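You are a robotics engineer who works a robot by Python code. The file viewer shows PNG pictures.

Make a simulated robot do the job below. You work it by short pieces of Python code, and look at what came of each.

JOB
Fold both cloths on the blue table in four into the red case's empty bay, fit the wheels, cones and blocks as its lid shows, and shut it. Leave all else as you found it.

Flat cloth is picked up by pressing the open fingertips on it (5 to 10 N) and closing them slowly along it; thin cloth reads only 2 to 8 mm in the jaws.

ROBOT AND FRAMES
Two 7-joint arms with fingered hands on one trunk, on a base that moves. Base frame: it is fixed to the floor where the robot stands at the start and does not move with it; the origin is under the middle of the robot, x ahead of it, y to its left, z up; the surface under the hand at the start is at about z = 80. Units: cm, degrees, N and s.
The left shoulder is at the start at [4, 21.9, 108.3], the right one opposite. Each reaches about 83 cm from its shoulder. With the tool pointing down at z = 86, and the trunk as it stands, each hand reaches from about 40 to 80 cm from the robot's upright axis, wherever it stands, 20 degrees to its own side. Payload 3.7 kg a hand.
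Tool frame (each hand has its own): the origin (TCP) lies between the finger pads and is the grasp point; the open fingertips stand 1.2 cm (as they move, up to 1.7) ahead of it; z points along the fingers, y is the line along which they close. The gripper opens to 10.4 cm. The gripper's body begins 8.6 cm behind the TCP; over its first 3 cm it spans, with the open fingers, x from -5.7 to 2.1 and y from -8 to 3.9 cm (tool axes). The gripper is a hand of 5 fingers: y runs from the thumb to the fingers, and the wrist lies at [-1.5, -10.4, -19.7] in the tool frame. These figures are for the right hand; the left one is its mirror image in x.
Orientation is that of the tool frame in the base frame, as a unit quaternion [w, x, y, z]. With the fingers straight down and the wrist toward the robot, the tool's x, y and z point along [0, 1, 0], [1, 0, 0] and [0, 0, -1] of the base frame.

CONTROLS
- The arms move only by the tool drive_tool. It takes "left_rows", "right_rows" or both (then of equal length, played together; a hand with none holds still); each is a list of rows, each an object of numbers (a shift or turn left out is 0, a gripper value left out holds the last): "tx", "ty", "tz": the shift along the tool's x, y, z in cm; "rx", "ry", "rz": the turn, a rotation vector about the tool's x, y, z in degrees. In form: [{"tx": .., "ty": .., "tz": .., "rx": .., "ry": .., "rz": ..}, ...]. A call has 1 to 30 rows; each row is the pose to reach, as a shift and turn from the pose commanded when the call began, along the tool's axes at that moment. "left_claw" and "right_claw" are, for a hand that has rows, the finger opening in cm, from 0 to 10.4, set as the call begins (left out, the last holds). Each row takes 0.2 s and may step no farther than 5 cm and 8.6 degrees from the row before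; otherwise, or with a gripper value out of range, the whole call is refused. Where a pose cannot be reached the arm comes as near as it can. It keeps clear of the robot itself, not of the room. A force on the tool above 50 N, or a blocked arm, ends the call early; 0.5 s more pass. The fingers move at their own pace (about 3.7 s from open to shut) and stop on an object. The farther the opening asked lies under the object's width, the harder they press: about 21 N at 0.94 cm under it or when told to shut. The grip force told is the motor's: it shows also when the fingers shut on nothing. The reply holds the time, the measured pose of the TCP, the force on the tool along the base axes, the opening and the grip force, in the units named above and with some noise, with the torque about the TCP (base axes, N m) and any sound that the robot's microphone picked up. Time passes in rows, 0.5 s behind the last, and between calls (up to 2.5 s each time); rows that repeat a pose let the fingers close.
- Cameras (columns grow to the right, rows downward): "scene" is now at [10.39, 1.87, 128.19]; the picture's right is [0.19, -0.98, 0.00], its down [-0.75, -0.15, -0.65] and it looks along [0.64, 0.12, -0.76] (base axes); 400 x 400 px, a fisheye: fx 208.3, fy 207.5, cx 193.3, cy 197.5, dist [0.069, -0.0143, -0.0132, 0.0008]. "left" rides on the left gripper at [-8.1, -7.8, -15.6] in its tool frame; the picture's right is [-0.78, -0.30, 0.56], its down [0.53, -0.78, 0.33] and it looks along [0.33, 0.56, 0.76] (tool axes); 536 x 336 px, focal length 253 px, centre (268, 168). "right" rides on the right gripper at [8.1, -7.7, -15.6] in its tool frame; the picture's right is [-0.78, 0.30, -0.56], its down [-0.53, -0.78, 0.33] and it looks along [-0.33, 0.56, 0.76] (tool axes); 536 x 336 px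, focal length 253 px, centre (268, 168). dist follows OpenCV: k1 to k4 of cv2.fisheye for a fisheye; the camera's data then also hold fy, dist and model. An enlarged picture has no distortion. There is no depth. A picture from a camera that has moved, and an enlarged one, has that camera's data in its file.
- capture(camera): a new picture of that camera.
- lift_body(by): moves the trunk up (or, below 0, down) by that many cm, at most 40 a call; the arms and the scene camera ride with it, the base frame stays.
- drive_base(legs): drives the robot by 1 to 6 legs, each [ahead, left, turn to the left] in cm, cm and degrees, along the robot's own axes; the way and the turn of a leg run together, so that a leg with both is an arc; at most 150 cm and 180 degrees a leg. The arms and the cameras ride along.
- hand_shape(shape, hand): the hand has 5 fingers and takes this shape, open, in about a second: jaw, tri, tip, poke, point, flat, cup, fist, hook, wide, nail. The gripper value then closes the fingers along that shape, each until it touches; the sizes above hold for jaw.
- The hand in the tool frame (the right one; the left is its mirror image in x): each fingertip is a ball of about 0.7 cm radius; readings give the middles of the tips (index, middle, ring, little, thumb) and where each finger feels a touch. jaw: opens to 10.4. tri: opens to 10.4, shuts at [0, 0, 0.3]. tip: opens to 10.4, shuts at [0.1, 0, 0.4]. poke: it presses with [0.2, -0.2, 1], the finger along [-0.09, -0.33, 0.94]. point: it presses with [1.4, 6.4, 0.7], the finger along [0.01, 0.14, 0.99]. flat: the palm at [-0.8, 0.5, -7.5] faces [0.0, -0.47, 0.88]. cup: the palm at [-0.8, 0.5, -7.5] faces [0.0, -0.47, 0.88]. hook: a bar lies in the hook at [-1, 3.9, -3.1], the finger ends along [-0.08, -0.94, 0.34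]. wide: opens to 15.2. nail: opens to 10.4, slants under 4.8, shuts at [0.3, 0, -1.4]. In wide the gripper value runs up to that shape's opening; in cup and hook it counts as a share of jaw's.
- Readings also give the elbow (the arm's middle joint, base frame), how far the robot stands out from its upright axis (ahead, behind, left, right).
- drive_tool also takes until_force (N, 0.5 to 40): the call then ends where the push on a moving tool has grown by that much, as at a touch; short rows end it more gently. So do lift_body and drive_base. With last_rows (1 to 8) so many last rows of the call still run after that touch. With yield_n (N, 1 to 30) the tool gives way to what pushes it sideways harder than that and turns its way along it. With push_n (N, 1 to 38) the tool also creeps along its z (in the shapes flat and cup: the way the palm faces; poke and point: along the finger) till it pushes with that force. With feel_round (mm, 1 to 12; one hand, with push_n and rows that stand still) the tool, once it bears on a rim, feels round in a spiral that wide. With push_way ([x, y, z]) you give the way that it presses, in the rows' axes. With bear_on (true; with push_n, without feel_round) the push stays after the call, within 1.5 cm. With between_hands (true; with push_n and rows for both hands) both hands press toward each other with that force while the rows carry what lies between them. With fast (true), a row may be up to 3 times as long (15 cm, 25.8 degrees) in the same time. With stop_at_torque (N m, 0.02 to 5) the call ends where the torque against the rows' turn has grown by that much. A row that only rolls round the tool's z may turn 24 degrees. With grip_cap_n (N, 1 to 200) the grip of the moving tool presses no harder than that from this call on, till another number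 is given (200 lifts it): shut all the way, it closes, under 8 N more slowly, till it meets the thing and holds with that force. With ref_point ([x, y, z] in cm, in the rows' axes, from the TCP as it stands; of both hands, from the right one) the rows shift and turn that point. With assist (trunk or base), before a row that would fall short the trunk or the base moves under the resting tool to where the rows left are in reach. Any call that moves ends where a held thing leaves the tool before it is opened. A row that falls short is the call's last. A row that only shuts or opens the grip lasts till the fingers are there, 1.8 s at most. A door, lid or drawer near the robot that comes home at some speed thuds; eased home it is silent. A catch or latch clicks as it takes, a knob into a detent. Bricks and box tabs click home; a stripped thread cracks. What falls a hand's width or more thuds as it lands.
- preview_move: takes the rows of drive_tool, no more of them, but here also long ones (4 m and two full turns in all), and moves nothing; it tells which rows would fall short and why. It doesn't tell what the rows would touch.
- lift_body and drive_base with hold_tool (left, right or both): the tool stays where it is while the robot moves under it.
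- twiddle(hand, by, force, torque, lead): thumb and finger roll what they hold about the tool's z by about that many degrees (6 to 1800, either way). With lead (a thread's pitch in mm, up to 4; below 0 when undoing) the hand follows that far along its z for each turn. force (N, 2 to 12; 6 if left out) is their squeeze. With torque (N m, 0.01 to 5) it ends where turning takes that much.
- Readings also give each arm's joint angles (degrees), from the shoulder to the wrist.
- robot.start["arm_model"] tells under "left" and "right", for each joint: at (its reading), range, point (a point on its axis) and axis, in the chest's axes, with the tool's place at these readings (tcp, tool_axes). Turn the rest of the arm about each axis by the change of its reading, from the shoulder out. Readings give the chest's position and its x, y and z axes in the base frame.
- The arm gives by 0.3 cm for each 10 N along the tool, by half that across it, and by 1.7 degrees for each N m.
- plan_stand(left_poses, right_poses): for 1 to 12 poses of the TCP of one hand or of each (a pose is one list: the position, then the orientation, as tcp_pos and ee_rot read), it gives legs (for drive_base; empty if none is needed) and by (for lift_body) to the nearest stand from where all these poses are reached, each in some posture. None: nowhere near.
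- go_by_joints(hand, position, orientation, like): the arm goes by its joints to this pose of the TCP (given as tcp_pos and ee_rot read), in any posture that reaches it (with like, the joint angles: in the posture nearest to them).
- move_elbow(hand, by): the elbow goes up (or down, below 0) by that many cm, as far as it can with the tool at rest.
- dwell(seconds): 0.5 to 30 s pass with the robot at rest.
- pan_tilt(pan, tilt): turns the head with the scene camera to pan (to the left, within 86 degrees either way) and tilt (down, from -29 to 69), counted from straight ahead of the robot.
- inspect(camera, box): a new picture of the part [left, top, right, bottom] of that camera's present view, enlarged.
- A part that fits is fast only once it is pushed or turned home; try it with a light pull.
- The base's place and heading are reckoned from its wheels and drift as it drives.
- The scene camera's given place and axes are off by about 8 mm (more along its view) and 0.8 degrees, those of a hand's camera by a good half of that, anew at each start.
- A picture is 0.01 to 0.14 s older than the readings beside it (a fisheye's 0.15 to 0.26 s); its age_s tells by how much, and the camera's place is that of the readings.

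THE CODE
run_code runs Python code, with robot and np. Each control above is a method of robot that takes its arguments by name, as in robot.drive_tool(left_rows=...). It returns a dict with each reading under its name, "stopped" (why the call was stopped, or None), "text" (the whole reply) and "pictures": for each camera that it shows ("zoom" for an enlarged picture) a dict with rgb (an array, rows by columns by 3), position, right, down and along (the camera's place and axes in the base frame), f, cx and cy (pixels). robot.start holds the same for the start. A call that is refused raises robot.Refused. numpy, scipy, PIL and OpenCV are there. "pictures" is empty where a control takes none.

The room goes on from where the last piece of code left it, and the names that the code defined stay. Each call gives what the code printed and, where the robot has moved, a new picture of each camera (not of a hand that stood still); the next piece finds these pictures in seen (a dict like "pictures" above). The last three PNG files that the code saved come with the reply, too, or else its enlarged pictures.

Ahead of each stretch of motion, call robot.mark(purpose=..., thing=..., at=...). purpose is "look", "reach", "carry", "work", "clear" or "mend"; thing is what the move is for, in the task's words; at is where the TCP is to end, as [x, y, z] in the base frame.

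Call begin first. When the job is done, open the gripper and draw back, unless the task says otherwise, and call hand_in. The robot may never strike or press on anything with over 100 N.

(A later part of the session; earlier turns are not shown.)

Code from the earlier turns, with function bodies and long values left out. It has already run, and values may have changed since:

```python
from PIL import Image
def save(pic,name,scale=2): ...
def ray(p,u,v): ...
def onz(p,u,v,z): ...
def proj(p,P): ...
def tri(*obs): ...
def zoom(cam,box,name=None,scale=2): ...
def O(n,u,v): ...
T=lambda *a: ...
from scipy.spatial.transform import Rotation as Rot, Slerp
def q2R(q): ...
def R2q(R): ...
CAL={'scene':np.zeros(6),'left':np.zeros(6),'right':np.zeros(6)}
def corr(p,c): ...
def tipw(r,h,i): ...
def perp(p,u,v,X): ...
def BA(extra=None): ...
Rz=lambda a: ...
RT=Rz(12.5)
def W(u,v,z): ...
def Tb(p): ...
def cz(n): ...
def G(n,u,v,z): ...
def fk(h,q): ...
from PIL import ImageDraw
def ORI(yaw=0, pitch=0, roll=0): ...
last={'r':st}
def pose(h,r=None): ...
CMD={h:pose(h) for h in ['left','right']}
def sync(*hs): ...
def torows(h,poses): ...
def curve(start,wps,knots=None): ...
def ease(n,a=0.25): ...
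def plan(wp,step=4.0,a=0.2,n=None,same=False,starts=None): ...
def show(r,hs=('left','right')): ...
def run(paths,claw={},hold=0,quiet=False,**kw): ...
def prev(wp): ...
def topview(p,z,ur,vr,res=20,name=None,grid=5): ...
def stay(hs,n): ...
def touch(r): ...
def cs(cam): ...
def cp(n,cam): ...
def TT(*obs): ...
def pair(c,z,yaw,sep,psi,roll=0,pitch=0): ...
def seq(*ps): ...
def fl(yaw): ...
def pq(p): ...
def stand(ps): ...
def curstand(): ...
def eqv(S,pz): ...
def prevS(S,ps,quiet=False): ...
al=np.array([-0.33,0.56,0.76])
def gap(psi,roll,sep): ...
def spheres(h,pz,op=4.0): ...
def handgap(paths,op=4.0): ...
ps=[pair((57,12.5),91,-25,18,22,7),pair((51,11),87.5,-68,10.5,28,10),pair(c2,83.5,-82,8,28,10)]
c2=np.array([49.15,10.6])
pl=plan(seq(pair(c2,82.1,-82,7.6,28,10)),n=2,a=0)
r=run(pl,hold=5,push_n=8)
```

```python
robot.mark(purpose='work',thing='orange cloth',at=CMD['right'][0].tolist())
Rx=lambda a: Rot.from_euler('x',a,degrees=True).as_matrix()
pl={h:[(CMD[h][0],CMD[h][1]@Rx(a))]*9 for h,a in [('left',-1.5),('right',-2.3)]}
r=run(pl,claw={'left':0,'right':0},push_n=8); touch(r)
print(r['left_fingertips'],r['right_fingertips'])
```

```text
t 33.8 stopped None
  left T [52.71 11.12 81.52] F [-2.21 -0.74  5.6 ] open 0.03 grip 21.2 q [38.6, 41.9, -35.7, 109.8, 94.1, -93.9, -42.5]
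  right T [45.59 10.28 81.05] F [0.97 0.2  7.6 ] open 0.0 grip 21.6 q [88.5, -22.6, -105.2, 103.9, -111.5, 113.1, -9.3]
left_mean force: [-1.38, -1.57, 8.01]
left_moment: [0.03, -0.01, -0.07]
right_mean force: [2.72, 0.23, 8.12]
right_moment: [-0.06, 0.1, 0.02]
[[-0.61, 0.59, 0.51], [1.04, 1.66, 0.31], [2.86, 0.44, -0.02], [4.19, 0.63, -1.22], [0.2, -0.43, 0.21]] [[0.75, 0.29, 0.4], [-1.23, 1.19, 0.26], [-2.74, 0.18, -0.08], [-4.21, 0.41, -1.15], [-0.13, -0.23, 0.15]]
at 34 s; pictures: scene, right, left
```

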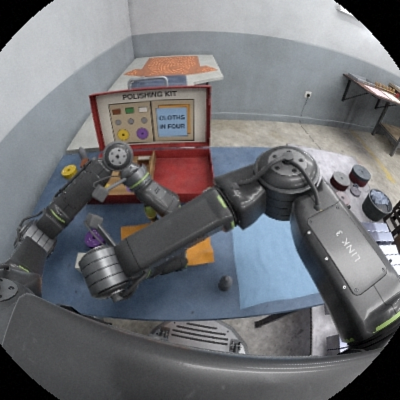

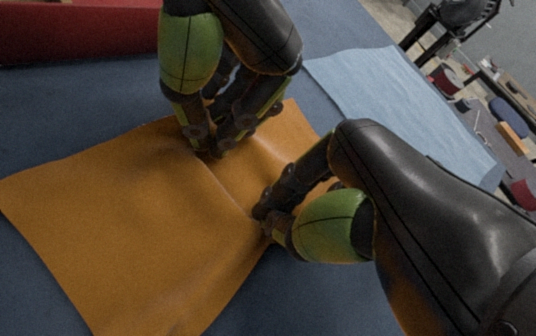

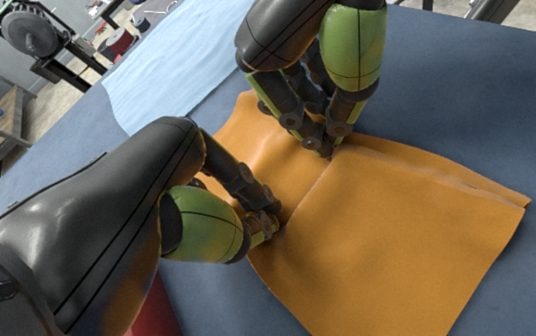

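```python
ps=[pair(c2,87.5,-80,7.3,28,10)]
pl=plan(seq(*ps),step=1.3,a=0.2)
r=prev(pl)
if 'every row' in r['text']:
    robot.mark(purpose='work',thing='orange cloth',at=pair(c2,95,-70,7.3,28,10)['right'][0].tolist())
    r=run(pl); sync(); touch(r)
```

```text
every row is in reach
left fingertips at the last pose, as now bent (base frame): [[48.4, 21.9, 86.8], [50.0, 20.8, 86.7], [51.9, 21.8, 86.7], [53.4, 21.6, 87.6], [49.4, 22.9, 86.9]]
right fingertips at the last pose, as now bent (base frame): [[42.9, 19.9, 86.8], [42.6, 18.0, 86.6], [40.6, 17.4, 86.7], [39.8, 16.0, 87.6], [42.2, 19.3, 87.0]]
t 36.0 stopped None
  left T [52.87 11.3  87.2 ] F [-0.15 -0.68  0.2 ] open 0.0 grip 21.4 q [45.6, 42.0, -33.5, 112.4, 98.9, -98.1, -32.8]
  right T [45.5   9.97 87.21] F [0.22 0.05 0.3 ] open 0.0 grip 20.9 q [95.4, -19.2, -95.2, 108.3, -104.8, 115.8, -13.0]
left_moment: [0.1, -0.01, -0.04]
right_moment: [-0.01, 0.04, -0.01]
at 36 s; pictures: scene, right, left
```

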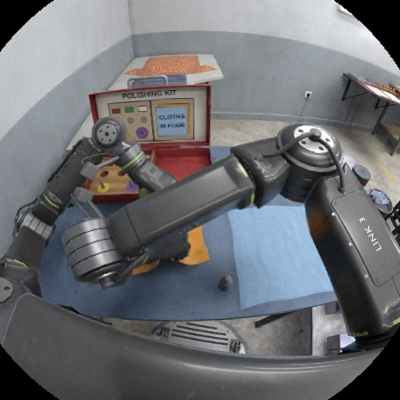

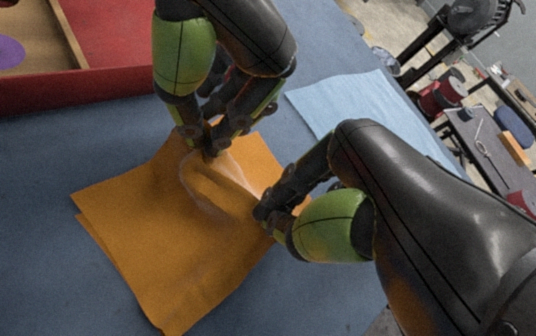

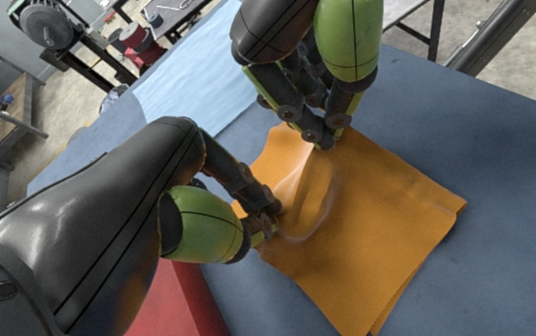

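```python
ps=[pair(c2+[0.3,-0.2],93,-72,7.5,28,10),pair((53,8.5),96.5,-38,7.6,28,10),pair((58,6.5),96.5,0,7.6,28,10)]
pl=plan(seq(*ps),step=1.7,a=0.2,same=True); print(len(pl['left']),handgap(pl,0))
r=prev(pl)
if 'every row' in r['text']:
    robot.mark(purpose='carry',thing='orange cloth',at=ps[-1]['right'][0].tolist())
    r=run(pl); sync(); touch(r)
    zoom('scene',[130,130,250,250],'c');
```

```text
26 [1.31 1.33 1.37 1.42 1.46 1.45 1.43 1.43 1.45 1.48 1.52 1.56 1.58 1.56 1.54 1.52 1.51 1.5  1.5  1.51 1.52 1.53 1.54 1.56 1.56 1.57]
every row is in reach
left fingertips at the last pose, as now bent (base frame): [[54.8, 21.7, 96.1], [56.2, 23.1, 96.0], [55.5, 25.1, 95.9], [56.0, 26.6, 96.9], [54.0, 22.8, 96.2]]
right fingertips at the last pose, as now bent (base frame): [[55.9, 15.7, 96.2], [57.6, 15.1, 96.0], [58.0, 13.2, 96.0], [59.1, 12.1, 96.9], [56.3, 14.9, 96.3]]
t 41.7 stopped None
  left T [58.   10.29 96.51] F [-0.08  0.12 -0.1 ] open 0.0 grip 21.1 q [58.8, 46.9, -34.1, 131.3, 67.3, -98.5, 52.1]
  right T [57.96  2.63 96.51] F [0.  0.  0.3] open 0.0 grip 21.3 q [103.6, 22.6, -91.1, 108.4, -99.7, 58.1, -124.8]
left_moment: [-0.02, -0.01, -0.01]
right_moment: [-0.03, 0.02, -0.01]
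at 42 s; pictures: scene, right, left, c.png
```

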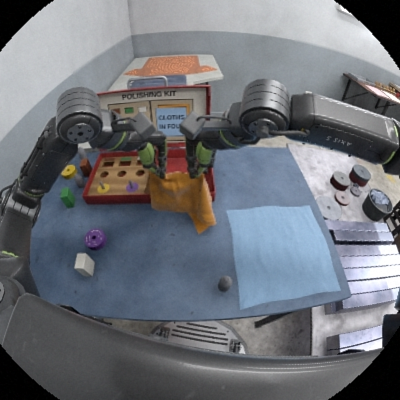

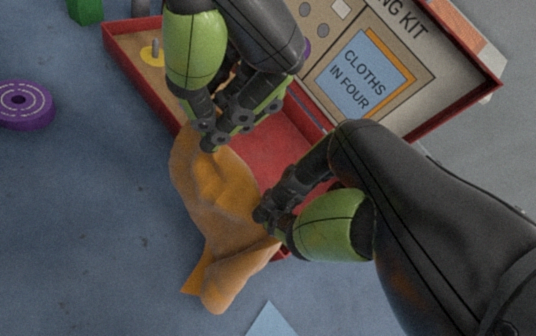

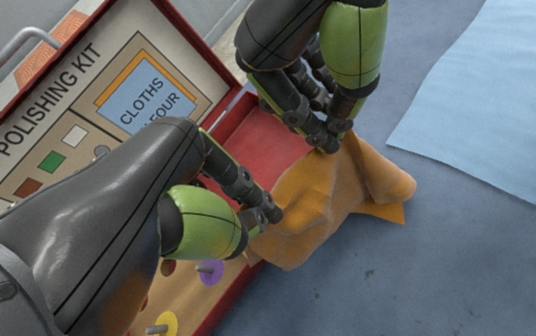

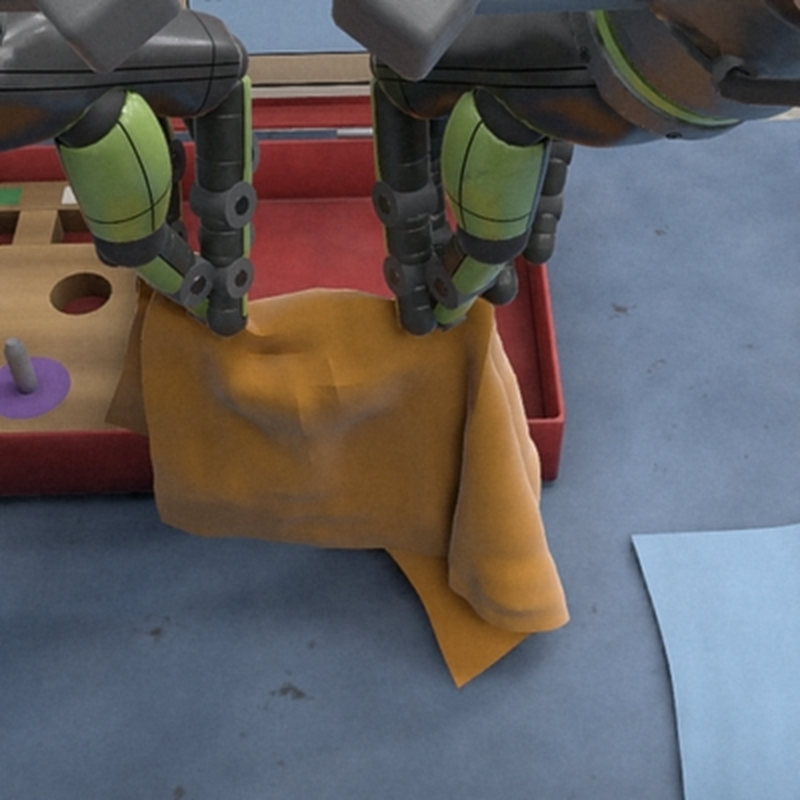

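```python
zoom('left',[230,110,440,290],'a');zoom('right',[140,110,320,330],'b')
print(TT((cp('c','scene'),460/2,687/2),(cs('left'),406,225),(cs('right'),179,292)))
print(TT((cp('c','scene'),568/2,620/2),(cs('left'),417,184),(cs('right'),218,314)))
```

```text
(array([52.24,  1.99, 80.82]), [0.1, 0.18, 0.14])
(array([53.56, -2.15, 83.31]), [0.29, 0.43, 0.21])
at 42 s; pictures: a.png, b.png
```

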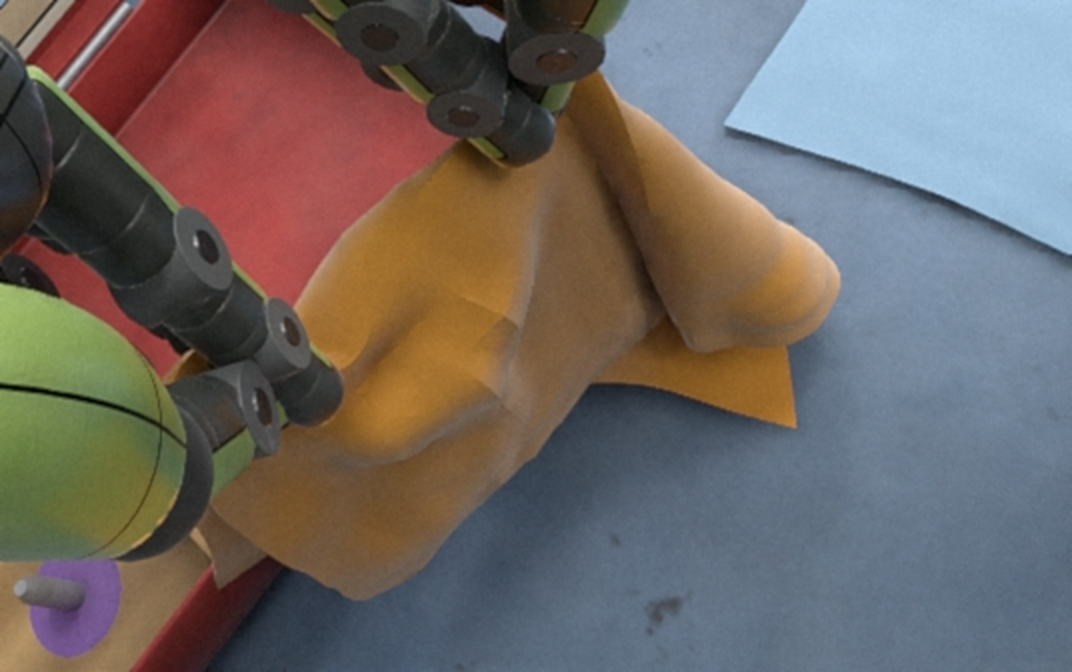

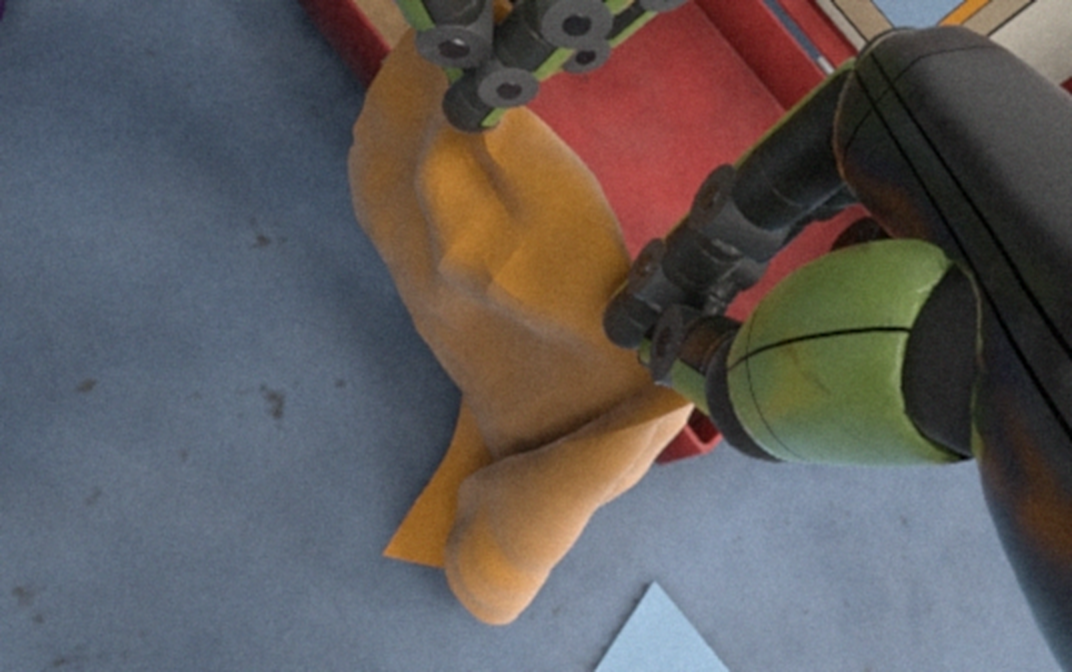

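```python
print(TT((cp('c','scene'),160/2,520/2),(cp('a','left'),360/2,600/2)), TT((cp('c','scene'),106/2,422/2),(cp('a','left'),218/2,588/2)))
for y0,u0,v0 in [(0,50,6.5),(-20,49,9),(-30,49,10),(-40,50,11)]:
    f,l=fl(y0); s0=np.array([u0,v0])
    ps=[pair(s0,99.5,y0,7.6,28,10),pair(s0+1.5*f,96.5,y0,7.6,28,10),pair(s0+5.5*f,91,y0,7.6,28,10),pair(s0+8.5*f,86.5,y0,7.6,28,10),pair(s0+10*f,84,y0,7.6,28,10)]
    prevS(curstand(),ps)
```

```text
(array([58.43, 14.09, 84.34]), [0.05, 0.05]) (array([60.46, 15.83, 88.25]), [0.06, 0.06])
[ 15.09   4.3  -12.4  108.23] left hand would fall short: row 1 (row 1: joint 4 at its end (1 is at the shoulder); short by 0.4 cm and 0.0 degrees; another posture of the arm reaches the last pose; with assist the robot looks for a place from which the rows ar
[ 15.09   4.3  -12.4  108.23] every row is in reach
[ 15.09   4.3  -12.4  108.23] every row is in reach
[ 15.09   4.3  -12.4  108.23] every row is in reach
at 42 s; pictures: scene
```

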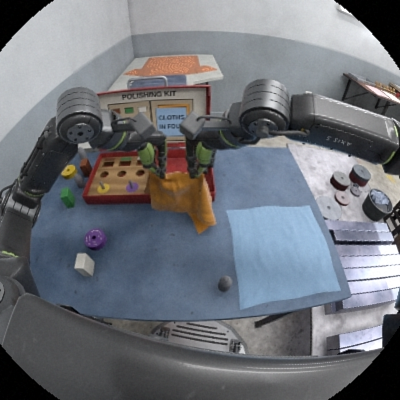

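```python
y0=-25; f,l=fl(y0); s0=np.array([48.5,10])
psl=[pair(s0,100.5,y0,7.6,28,10),pair(s0+1.5*f,96.5,y0,7.6,28,10),pair(s0+5.5*f,91,y0,7.6,28,10),pair(s0+8.5*f,86.5,y0,7.6,28,10),pair(s0+10*f,84,y0,7.6,28,10)]
t=prevS(curstand(),psl)
if 'every row' in t:
    robot.mark(purpose='mend',thing='orange cloth',at=psl[-1]['right'][0].tolist())
    r=run(plan(seq(pair((55,7.5),100,-7,7.6,28,10),psl[0]),step=1.8,a=0.3,same=True)); sync()
    zoom('scene',[110,160,250,300],'c');
```

```text
[ 15.09   4.3  -12.4  108.23] every row is in reach
t 44.5 stopped None
  left T [ 50.12  13.39 100.41] F [-0.28 -0.35 -0.3 ] open 0.0 grip 21.0 q [57.6, 53.6, -20.0, 136.3, 94.2, -96.9, 34.6]
  right T [ 46.93   6.5  100.4 ] F [ 0.13 -0.34  0.3 ] open 0.0 grip 20.9 q [119.0, 11.2, -87.0, 125.9, -100.7, 79.3, -72.4]
at 45 s; pictures: scene, right, left, c.png
```

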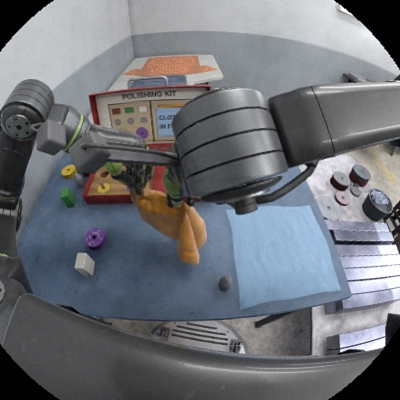

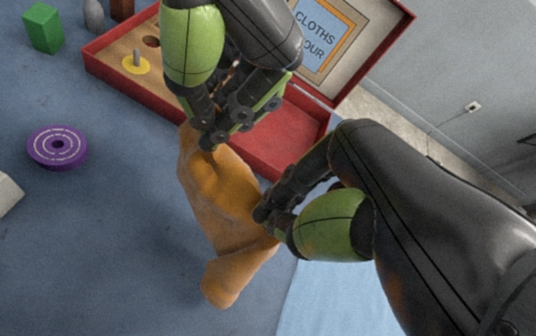

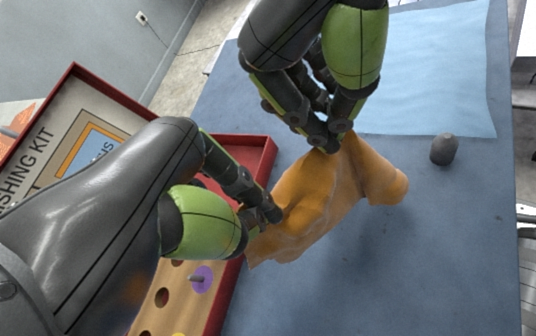

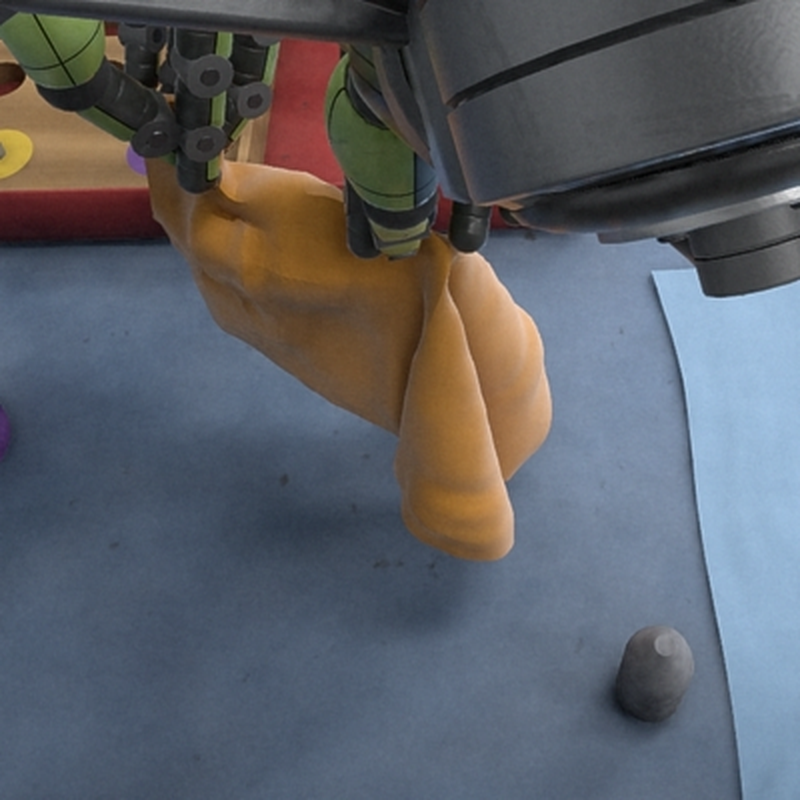

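```python
f,l=fl(-38)
psl=[pair(s0+2.5*f,97,-30,7.6,28,10),pair(s0+7.5*f,92,-35,7.6,28,10),pair(s0+11.5*f,87.5,-38,7.6,28,10),pair(s0+13.5*f,85,-38,7.6,28,10)]
print([Tb(psl[-1][h][0]) for h in psl[-1]])
pl=plan(seq(*psl),step=1.6,a=0.15,same=True)
S_,r_=spheres('left',pl['left'][-1],0); print((S_@RT)[[2,3,6,7,9,10,12,13]])
```

```text
[array([61.48,  4.68, 85.  ]), array([56.8 , -1.31, 85.  ])]
[[61.17  3.76 84.71]
 [61.26  3.47 86.85]
 [62.7   4.44 84.42]
 [63.13  4.19 86.7 ]
 [64.29  5.15 84.51]
 [64.76  5.03 86.68]
 [65.87  5.63 85.44]
 [66.34  6.06 87.47]]
at 45 s; pictures: none, as the robot has not moved
```

```python
psl=[pair(s0+2.5*f,97,-30,7.6,28,10),pair(s0+7.2*f,92,-38,7.6,28,10),pair((56.3,2),88,-45,7.6,28,10),pair((57,0.8),86.6,-45,7.6,28,10)]
pl=plan(seq(*psl),step=1.6,a=0.15,same=True)
S_,r_=spheres('left',pl['left'][-1],3); print((S_@RT)[[2,6,9,12]])
r=prev(pl)
if 'every row' in r['text']:
    robot.mark(purpose='mend',thing='orange cloth',at=psl[-1]['right'][0].tolist())
    r=run(pl); sync(); zoom('scene',[130,180,240,290],'c');
```

```text
[[59.7   1.17 86.31]
 [61.31  1.66 86.02]
 [62.97  2.17 86.11]
 [64.6   2.46 87.04]]
every row is in reach
left fingertips at the last pose, as now bent (base frame): [[56.9, 16.1, 86.5], [59.1, 15.5, 86.2], [60.1, 17.3, 86.1], [61.5, 18.0, 87.1], [58.0, 16.3, 86.6]]
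right fingertips at the last pose, as now bent (base frame): [[53.5, 10.6, 86.3], [54.6, 8.9, 86.1], [53.3, 7.3, 86.0], [53.4, 5.7, 87.0], [53.5, 9.6, 86.4]]
t 48.4 stopped None
  left T [59.68  3.43 86.64] F [-0.03 -0.61  0.1 ] open 0.0 grip 21.0 q [49.0, 35.1, -38.8, 108.8, 76.4, -84.2, -3.0]
  right T [54.19 -1.84 86.58] F [0.24 0.15 0.2 ] open 0.0 grip 20.9 q [105.5, 16.1, -108.9, 124.8, -124.5, 78.3, -55.5]
at 48 s; pictures: scene, right, left, c.png
```

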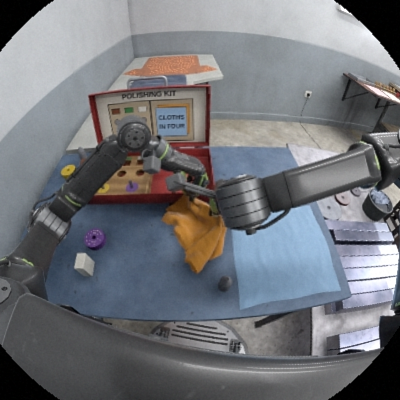

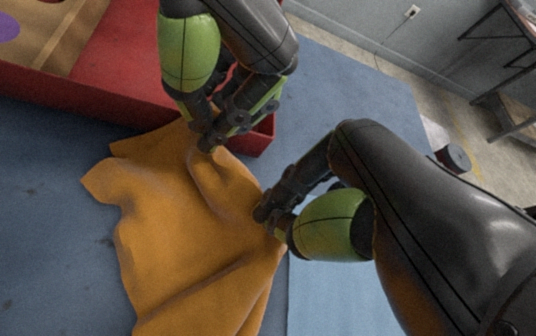

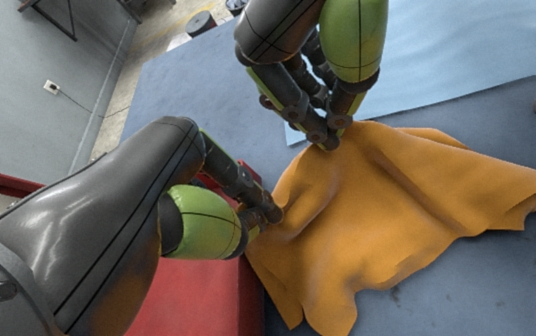

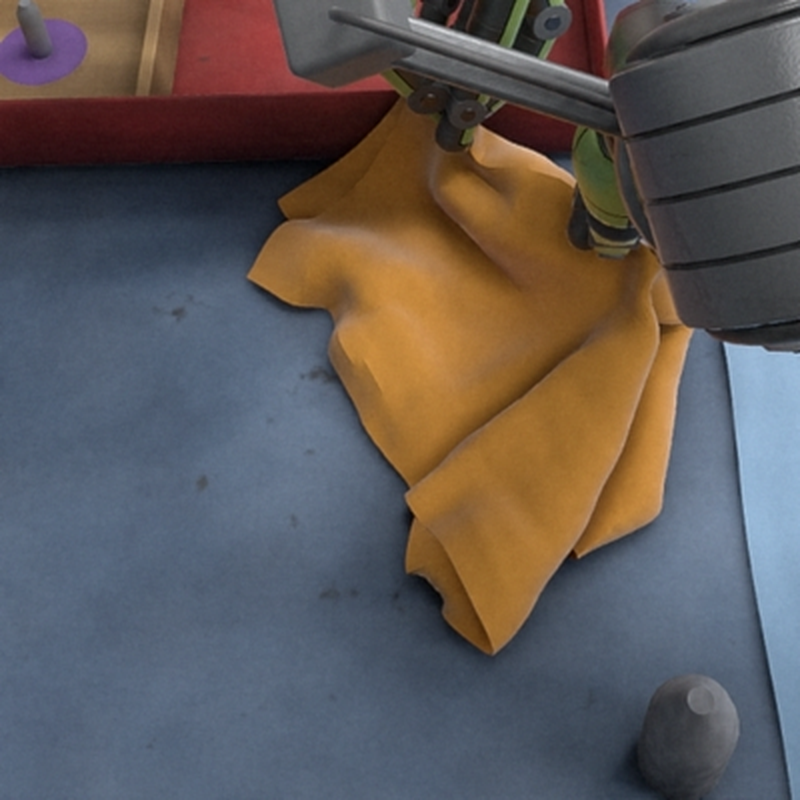

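```python
zoom('scene',[178,238,222,282],'a');zoom('left',[400,100,536,260],'b');zoom('scene',[152,192,196,236],'d')
```

```text
at 48 s; pictures: a.png, b.png, d.png
```

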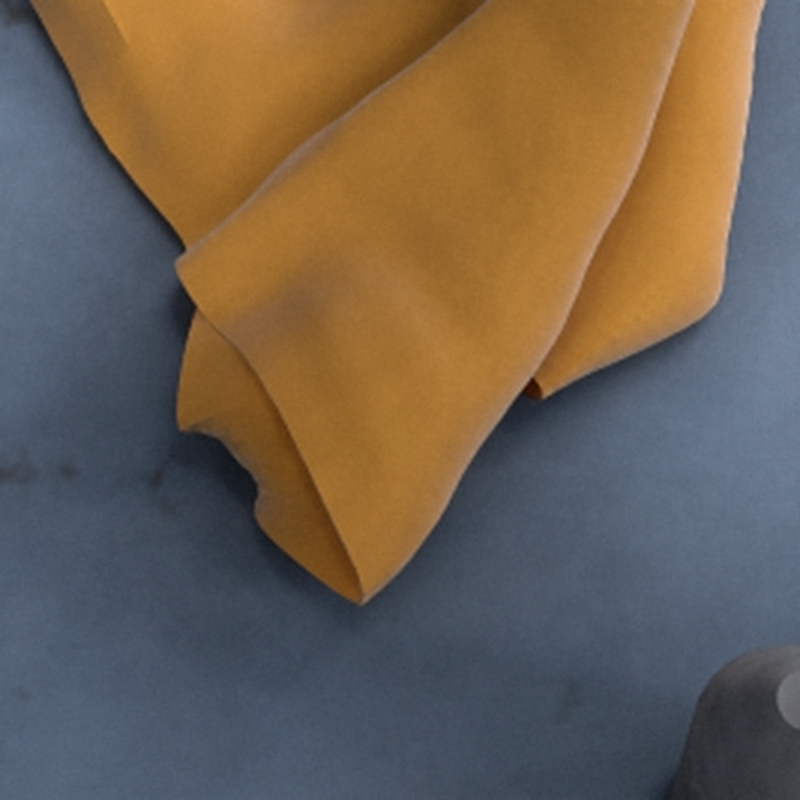

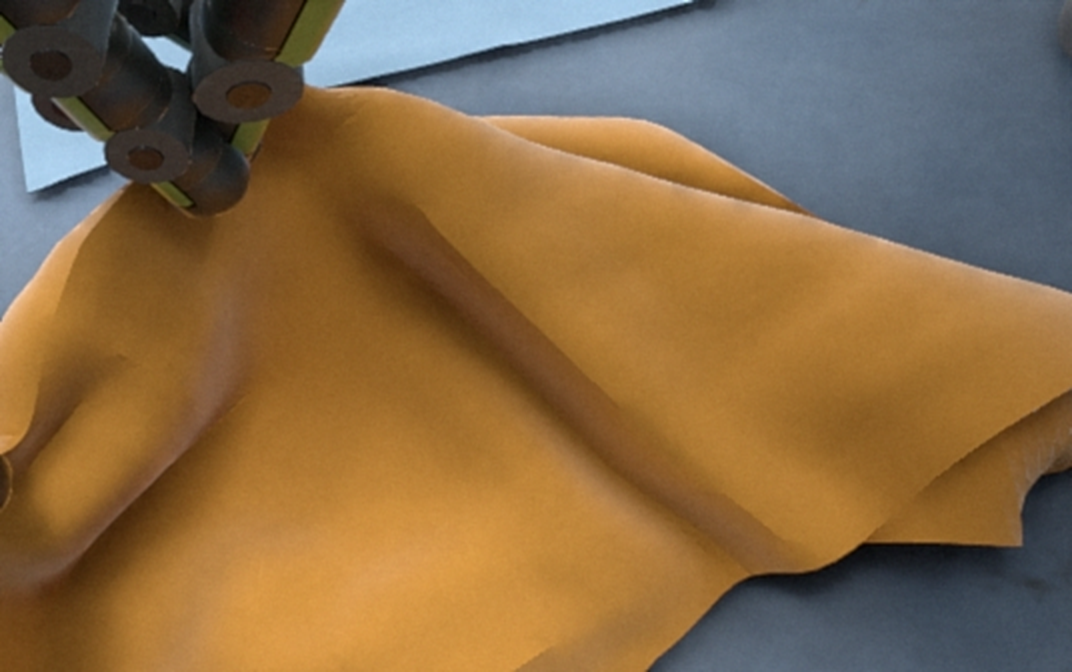

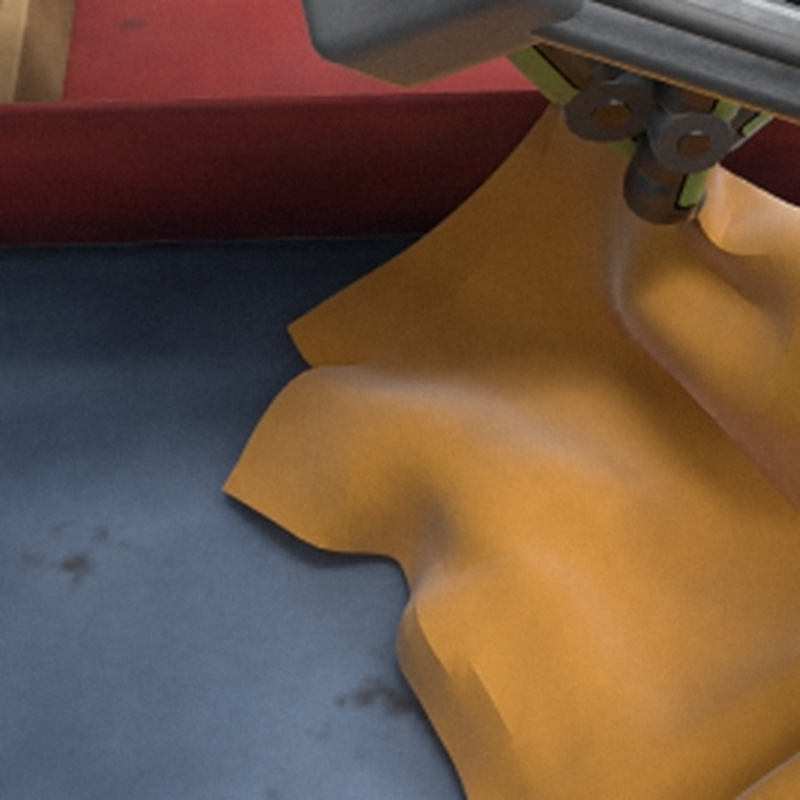

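```python
print('FB1',TT((cp('a','scene'),178/2,430/2),(cp('b','left'),1021/2,546/2)),'FA1',TT((cp('d','scene'),223/2,489/2),(cs('right'),80,180)),'FA2',TT((cp('d','scene'),288/2,328/2),(cs('right'),108,143)))
tg=pair((57.3,-5.2),86.4,-45,7.6,28,10)
pl=plan(seq(tg),step=1.2,a=0.3)
r=prev(pl)
if 'every row' in r['text']:
    robot.mark(purpose='mend',thing='orange cloth',at=tg['right'][0].tolist())
    r=run(pl); sync(); zoom('scene',[150,185,250,285],'c');
```

```text
FB1 (array([44.15,  5.42, 81.68]), [0.09, 0.09]) FA1 (array([57.23, 11.89, 80.05]), [0.12, 0.12]) FA2 (array([61.01, 10.93, 80.08]), [0.05, 0.05])
every row is in reach
left fingertips at the last pose, as now bent (base frame): [[58.6, 10.4, 86.2], [60.7, 9.8, 85.9], [61.7, 11.6, 85.8], [63.1, 12.3, 86.9], [59.6, 10.5, 86.3]]
right fingertips at the last pose, as now bent (base frame): [[55.2, 4.7, 86.1], [56.3, 3.1, 85.9], [55.0, 1.5, 85.8], [55.1, -0.2, 86.8], [55.2, 3.8, 86.2]]
t 51.0 stopped None
  left T [59.98 -2.45 86.37] F [ 0.03 -0.31  0.3 ] open 0.0 grip 21.7 q [53.0, 26.1, -44.0, 103.2, 70.8, -83.8, 0.4]
  right T [54.71 -7.8  86.33] F [ 0.15 -0.24  0.2 ] open 0.0 grip 21.1 q [106.2, 27.8, -112.1, 128.4, -127.5, 73.5, -61.7]
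at 51 s; pictures: scene, right, left, c.png
```

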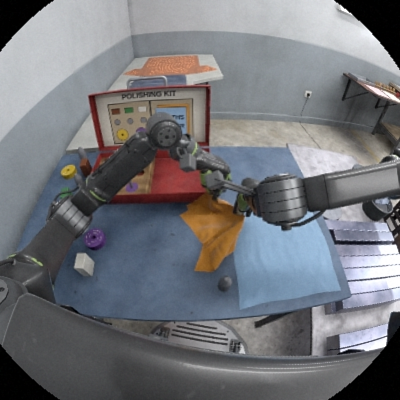

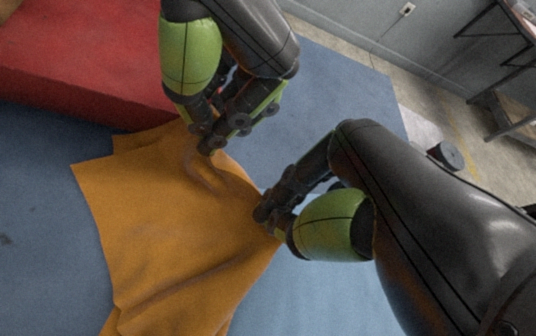

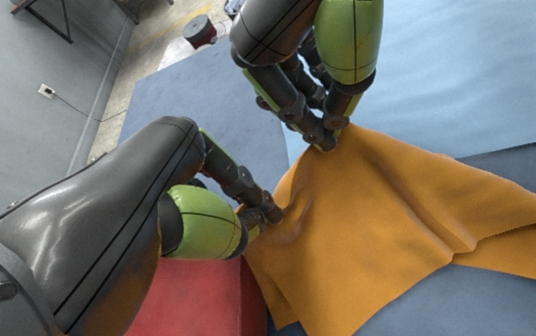

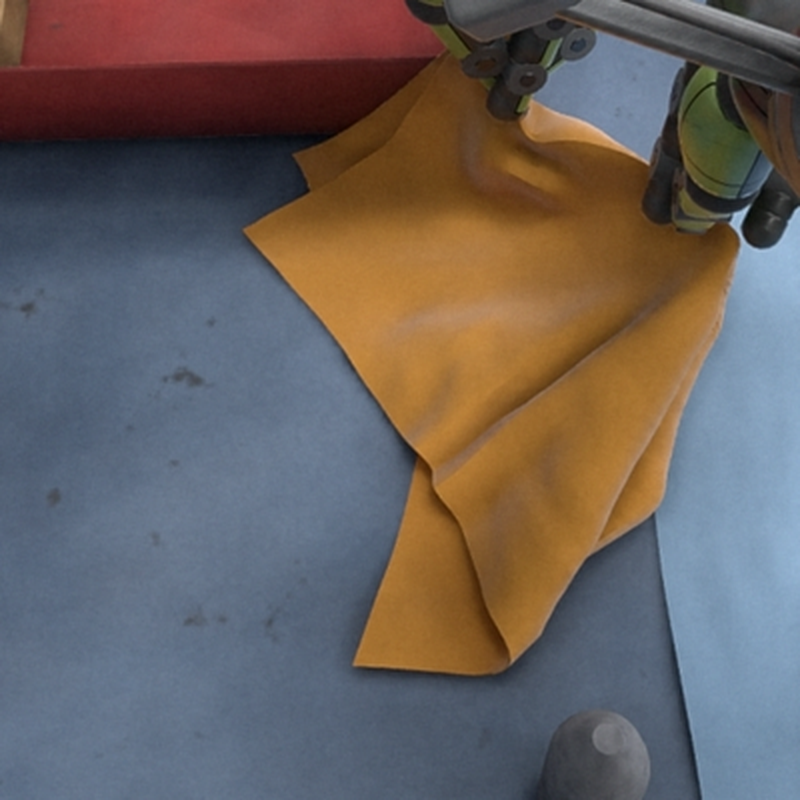

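```python
cc=cp('c','scene')
print('FA1',TT((cc,243/2,231/2),(cs('right'),69,165)),Tb(onz(cc,243/2,231/2,80.5)),'FB1',Tb(onz(cc,354/2,665/2,80.5)))
wp={'left':[(W(59.5,-1,91),ORI(-74,0,-8)),(W(57,7,92),ORI(-80))],'right':[(W(53,-7.5,91),ORI(-22,0,8)),(W(44.5,1,92),ORI(-48))]}
pl=plan(wp,step=2.5,a=0.25,same=True); print(handgap(pl,3),handgap(pl,10.4)[-1])
r=prev(pl)
if 'every row' in r['text']:
    robot.mark(purpose='mend',thing='orange cloth',at=W(43.5,2.7,81).tolist())
    r=run({h:[CMD[h]]*4+pl[h] for h in pl},claw={'left':2.8,'right':2.8}); sync()
    for h in ['left','right']:
        r=robot.hand_shape(shape='tip',hand=h); last['r']=r
    print(r['left_fingertips'],r['right_fingertips'],r['left_opening'])
```

```text
FA1 (array([58.65,  6.87, 80.2 ]), [0.05, 0.05]) [58.49  6.89 80.5 ] FB1 [42.45  3.3  80.5 ]
[ 1.46  1.38  1.33  1.16  0.69  0.12 -0.53 -1.2  -1.74 -2.01 -2.08] -2.084122042347715
every row is in reach
left fingertips at the last pose, as now bent (base frame): [[53.6, 19.1, 91.7], [55.7, 18.2, 91.7], [56.9, 19.9, 91.9], [58.2, 20.3, 93.2], [54.6, 19.0, 92.0]]
right fingertips at the last pose, as now bent (base frame): [[43.6, 11.0, 91.7], [43.6, 9.0, 91.7], [41.7, 8.2, 92.0], [41.1, 7.0, 93.2], [43.1, 10.2, 91.9]]
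t 55.5 stopped None
  left T [57.01  7.03 92.01] F [-0.12 -0.08 -0.1 ] open 2.73 grip 0.0 q [53.0, 40.8, -35.0, 120.6, 80.3, -89.8, -4.1]
  right T [44.51  1.04 91.96] F [ 0.17 -0.14  0.2 ] open 2.78 grip 0.0 q [115.6, -5.5, -97.5, 120.2, -86.4, 103.7, -23.0]
[[0.05, 5.88, 0.23], [0.9, -0.35, -4.69], [2.51, -0.64, -5.52], [3.6, -0.94, -6.06], [0.04, -5.96, 0.24]] [[0.01, 5.73, 0.28], [-0.89, -0.4, -4.45], [-2.51, -0.81, -5.09], [-3.55, -1.0, -5.63], [-0.03, -5.9, 0.19]] 10.41
at 57 s; pictures: scene, right, left
```

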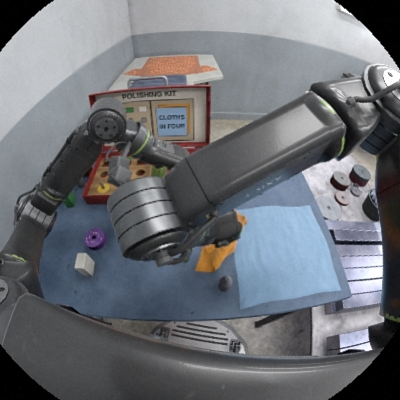

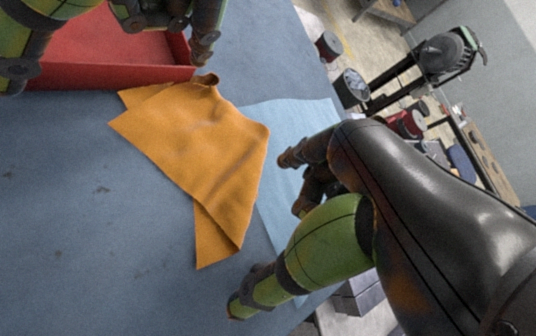

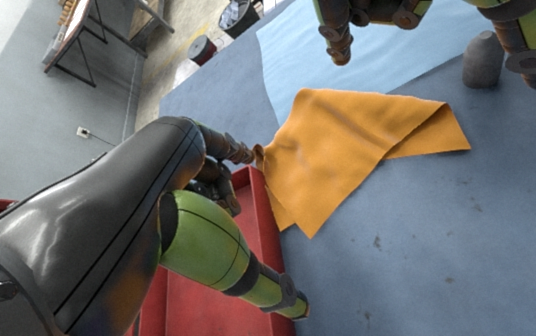

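```python
sync()
def spheres(h,pz,op=4.0,shape='tip'):
    k=op/2+0.72; s=1 if h=='right' else -1
    L=[(np.array([8.1,-7.7,-15.6])-1.3*al,2.1),([4,-9,-18],1.3),([0.0 if shape=='tip' else 0.6,k,0.35],0.75),([0.7,k+0.3,-1.7],0.95),([1.3,1.6+0.45*k,-4.7],1.0),([1.2,1.5,-8.6],1.4),
       ([0,-k,0.3],0.85),([0.1,-k-1.1,-1.6],1.1),([0.3,-2.6-0.55*k,-4.6],1.2),([0.6,-4.2-0.15*k,-7.5],1.7),([-4.4,0.5,-9.3],1.4),([-1.6,1.8,-9.3],1.6),([-3.8,-3.5,-11.5],2.0),([0,-4.5,-12],2.2),([-1.5,-7,-15.3],3.5),([-1.5,-10.4,-19.7],4.5)]
    if shape=='tip': L+=[([-0.9,-0.4,-4.5],0.8),([-0.9,2.2,-4.2],1.0),([-2.5,-0.8,-5.1],0.8),([-2.7,1.8,-4.6],1.0),([-3.6,-1,-5.7],0.8),([-4.4,1.0,-5.5],1.0)]
    else: L+=[([-1.1,k,0.4],0.75),([-1.0,k+0.4,-1.9],0.95),([-0.9,2+0.45*k,-4.7],1.0),([-2.8,k,0.0],0.75),([-2.8,k+0.3,-2.2],0.95),([-2.8,1.8+0.45*k,-5],1.0),([-4.25,k+0.2,-1.2],0.75),([-4.5,k,-3.3],0.95),([-4.7,1.2+0.4*k,-6],1.0)]
    C=np.array([np.array(c,float)*[s,1,1] for c,_ in L]); return pz[0]+C@pz[1].T,np.array([r for _,r in L])
def closest(a,b,op):
    A,ra=spheres('left',a,op);B,rb=spheres('right',b,op); D=np.linalg.norm(A[:,None]-B[None],axis=2)-ra[:,None]-rb[None]
    i,j=np.unravel_index(D.argmin(),D.shape); return round(D.min(),2),i,j,Tb(A[i]),Tb(B[j])
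print(closest(CMD['left'],CMD['right'],10.4)); show(last['r']); touch(last['r'])
print('FA1',TT((cs('left'),311,239),(cs('right'),108,123)),'FB1',TT((cs('left'),471,148),(cs('right'),197,269)),'FA2',TT((cs('left'),279,232),(cs('right'),117,91)))
zoom('scene',[90,130,170,210],'a');zoom('left',[240,70,500,260],'b');
```

```text
(np.float64(-2.15), np.int64(0), np.int64(0), array([ 47.11,  13.84, 108.58]), array([ 45.2 ,  13.09, 108.5 ]))
t 57.4 stopped None
  left T [57.02  7.05 92.01] F [ 0.2  -0.04 -0.2 ] open 10.41 grip 0.1 q [53.0, 40.8, -35.0, 120.6, 80.3, -89.8, -4.1]
  right T [44.51  1.05 91.97] F [0.22 0.05 0.  ] open 9.92 grip 0.1 q [115.6, -5.5, -97.4, 120.2, -86.4, 103.7, -23.0]
left_moment: [-0.02, 0.01, -0.02]
right_moment: [0.0, 0.03, -0.01]
FA1 (array([58.31,  6.91, 81.82]), [0.14, 0.14]) FB1 (array([42.56,  4.13, 83.26]), [0.04, 0.04]) FA2 (array([63.39,  4.41, 79.25]), [0.07, 0.07])
at 57 s; pictures: a.png, b.png
```

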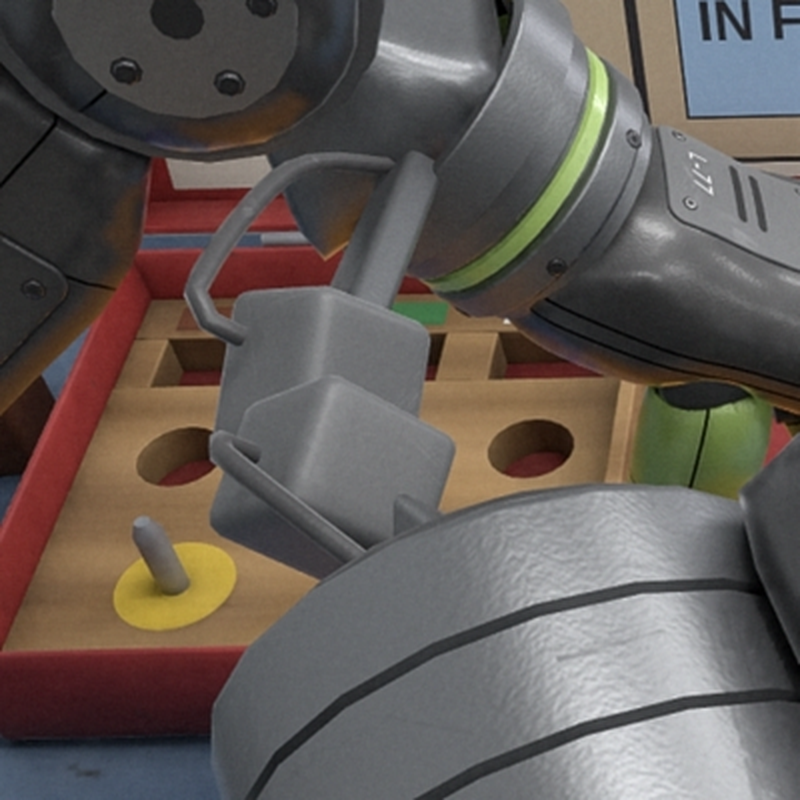

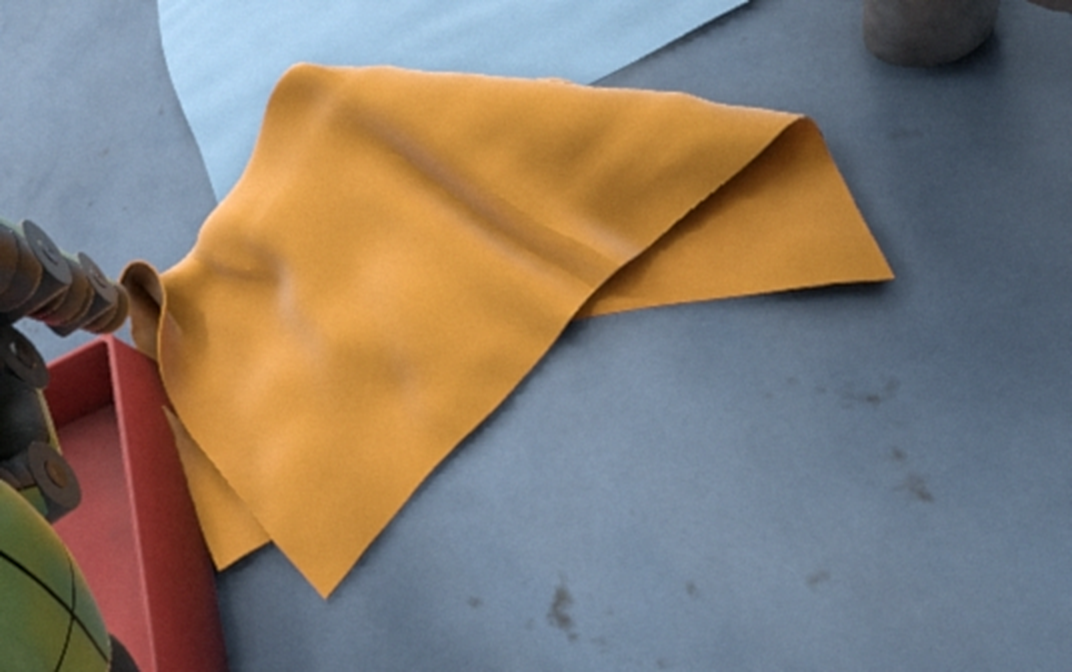

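```python
for nm,a,b in [('FA1',(311,239),(108,123)),('FB1',(471,148),(197,269))]: print(nm,Tb(onz(cs('left'),*a,80.1)),Tb(onz(cs('right'),*b,80.1)))
def handgap(paths,op=4.0):
    return np.array([closest(a,b,op)[0] for a,b in zip(paths['left'],paths['right'])])
def safe(pl,op,mingap=0.8,skip=0):
    if len(pl)==2: g=handgap(pl,op); print('gap',g.round(1))
    else:
        h=next(iter(pl)); o='left' if h=='right' else 'right'
        g=handgap({h:pl[h],o:[CMD[o]]*len(pl[h])},op); print('gap min',g.min())
    k=int(np.ceil(len(g)/30)); sub={h:p[::-1][::k][::-1] for h,p in pl.items()}
    r=robot.preview_move(**{h+'_rows':torows(h,w) for h,w in sub.items()})
    t=' | '.join(l for l in r['text'].split('\n') if 'fingertips' not in l); print(t)
    return g[skip:].min()>mingap and 'every row' in t
tA=(W(57.8,4.8,82.3),ORI(-112,-2)); tB=(W(43.9,1.55,82.3),ORI(-33,-2))
pl=plan({'left':[(W(57.6,5.5,87.5),ORI(-108,-2)),tA],'right':[(W(44,1.4,87.5),ORI(-34,-2)),tB]},step=2.0,a=0.2,same=True)
ok=safe(pl,4,skip=4)
```

```text
FA1 [58.97  6.64 80.1 ] [59.24  6.42 80.1 ]
FB1 [41.87  2.99 80.1 ] [42.18  3.04 80.1 ]
gap [-2.  -1.5 -0.7  0.3  1.2  2.2  3.1  4.1  5.1  5.9  6.3  6.5  6.5  6.5]
every row is in reach
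at 57 s; pictures: scene
```

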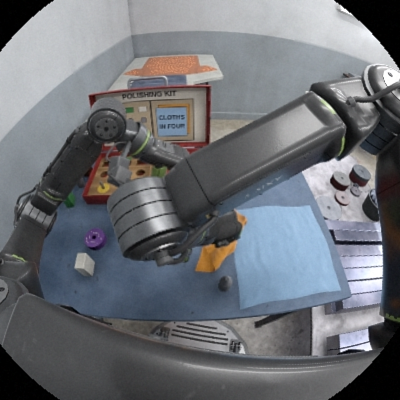

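```python
tA=(W(58.0,4.6,82.3),ORI(-112,-2)); tB=(W(43.75,1.4,82.3),ORI(-35,-2))
pl=plan({'left':[(W(57.7,5.5,87.5),ORI(-108,-2)),tA],'right':[(W(44,1.3,87.5),ORI(-35,-2)),tB]},step=2.0,a=0.2,same=True)
if safe(pl,4,skip=5):
    robot.mark(purpose='mend',thing='orange cloth',at=tB[0].tolist())
    r=run(pl,claw={'left':3,'right':3}); sync(); print(r['left_fingertips'],r['right_fingertips'])
```

```text
gap [-2.  -1.5 -0.7  0.2  1.1  2.1  3.   4.   5.   5.8  6.2  6.6  6.8  6.8]
every row is in reach
t 61.4 stopped None
  left T [57.97  4.56 82.28] F [ 0.29 -0.06  0.  ] open 2.87 grip 0.1 q [49.4, 32.9, -44.0, 102.5, 85.3, -90.3, -44.9]
  right T [43.74  1.45 82.34] F [ 0.25 -0.26  0.  ] open 3.02 grip 0.0 q [89.5, -3.2, -101.9, 125.3, -114.7, 111.4, -30.0]
[[0.01, 2.04, 0.45], [0.9, -0.35, -4.69], [2.47, -0.66, -5.61], [3.63, -0.8, -6.19], [-0.02, -2.29, 0.29]] [[0.02, 2.19, 0.39], [-0.85, -0.39, -4.72], [-2.53, -0.8, -5.53], [-3.72, -0.75, -6.19], [-0.04, -2.34, 0.27]]
at 61 s; pictures: scene, right, left
```

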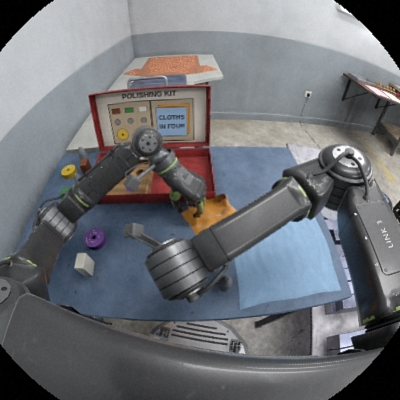

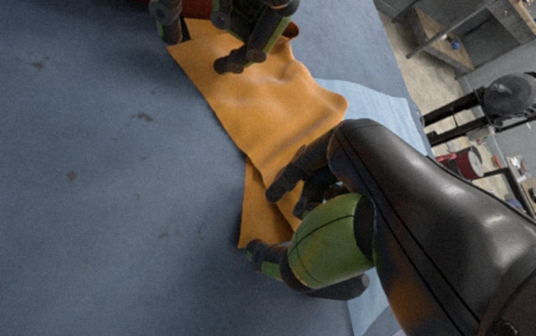

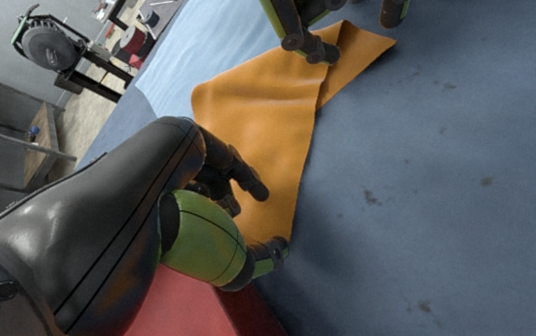

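```python
def overlay(p,pts,name,scale=2):
    im=Image.fromarray(p['rgb']); im=im.resize((im.width*scale,im.height*scale),Image.LANCZOS); d=ImageDraw.Draw(im)
    for X in pts:
        x,y=proj(p,X)*scale; d.ellipse([x-4,y-4,x+4,y+4],outline=(0,255,0)); 
    im.save(name+'.png')
pts=[]
for h in ['left','right']:
    for i in (0,4):
        X=tipw(last['r'],h,i); X2=X.copy(); X2[2]=80.1; pts+=[X,X2]
overlay(corr(zoom('right',[200,130,340,290]),CAL['right']),pts,'a');overlay(corr(zoom('left',[200,160,340,290]),CAL['left']),pts,'b');overlay(corr(zoom('left',[290,0,430,120]),CAL['left']),pts,'c')
```

```text
at 61 s; pictures: a.png, b.png, c.png
```

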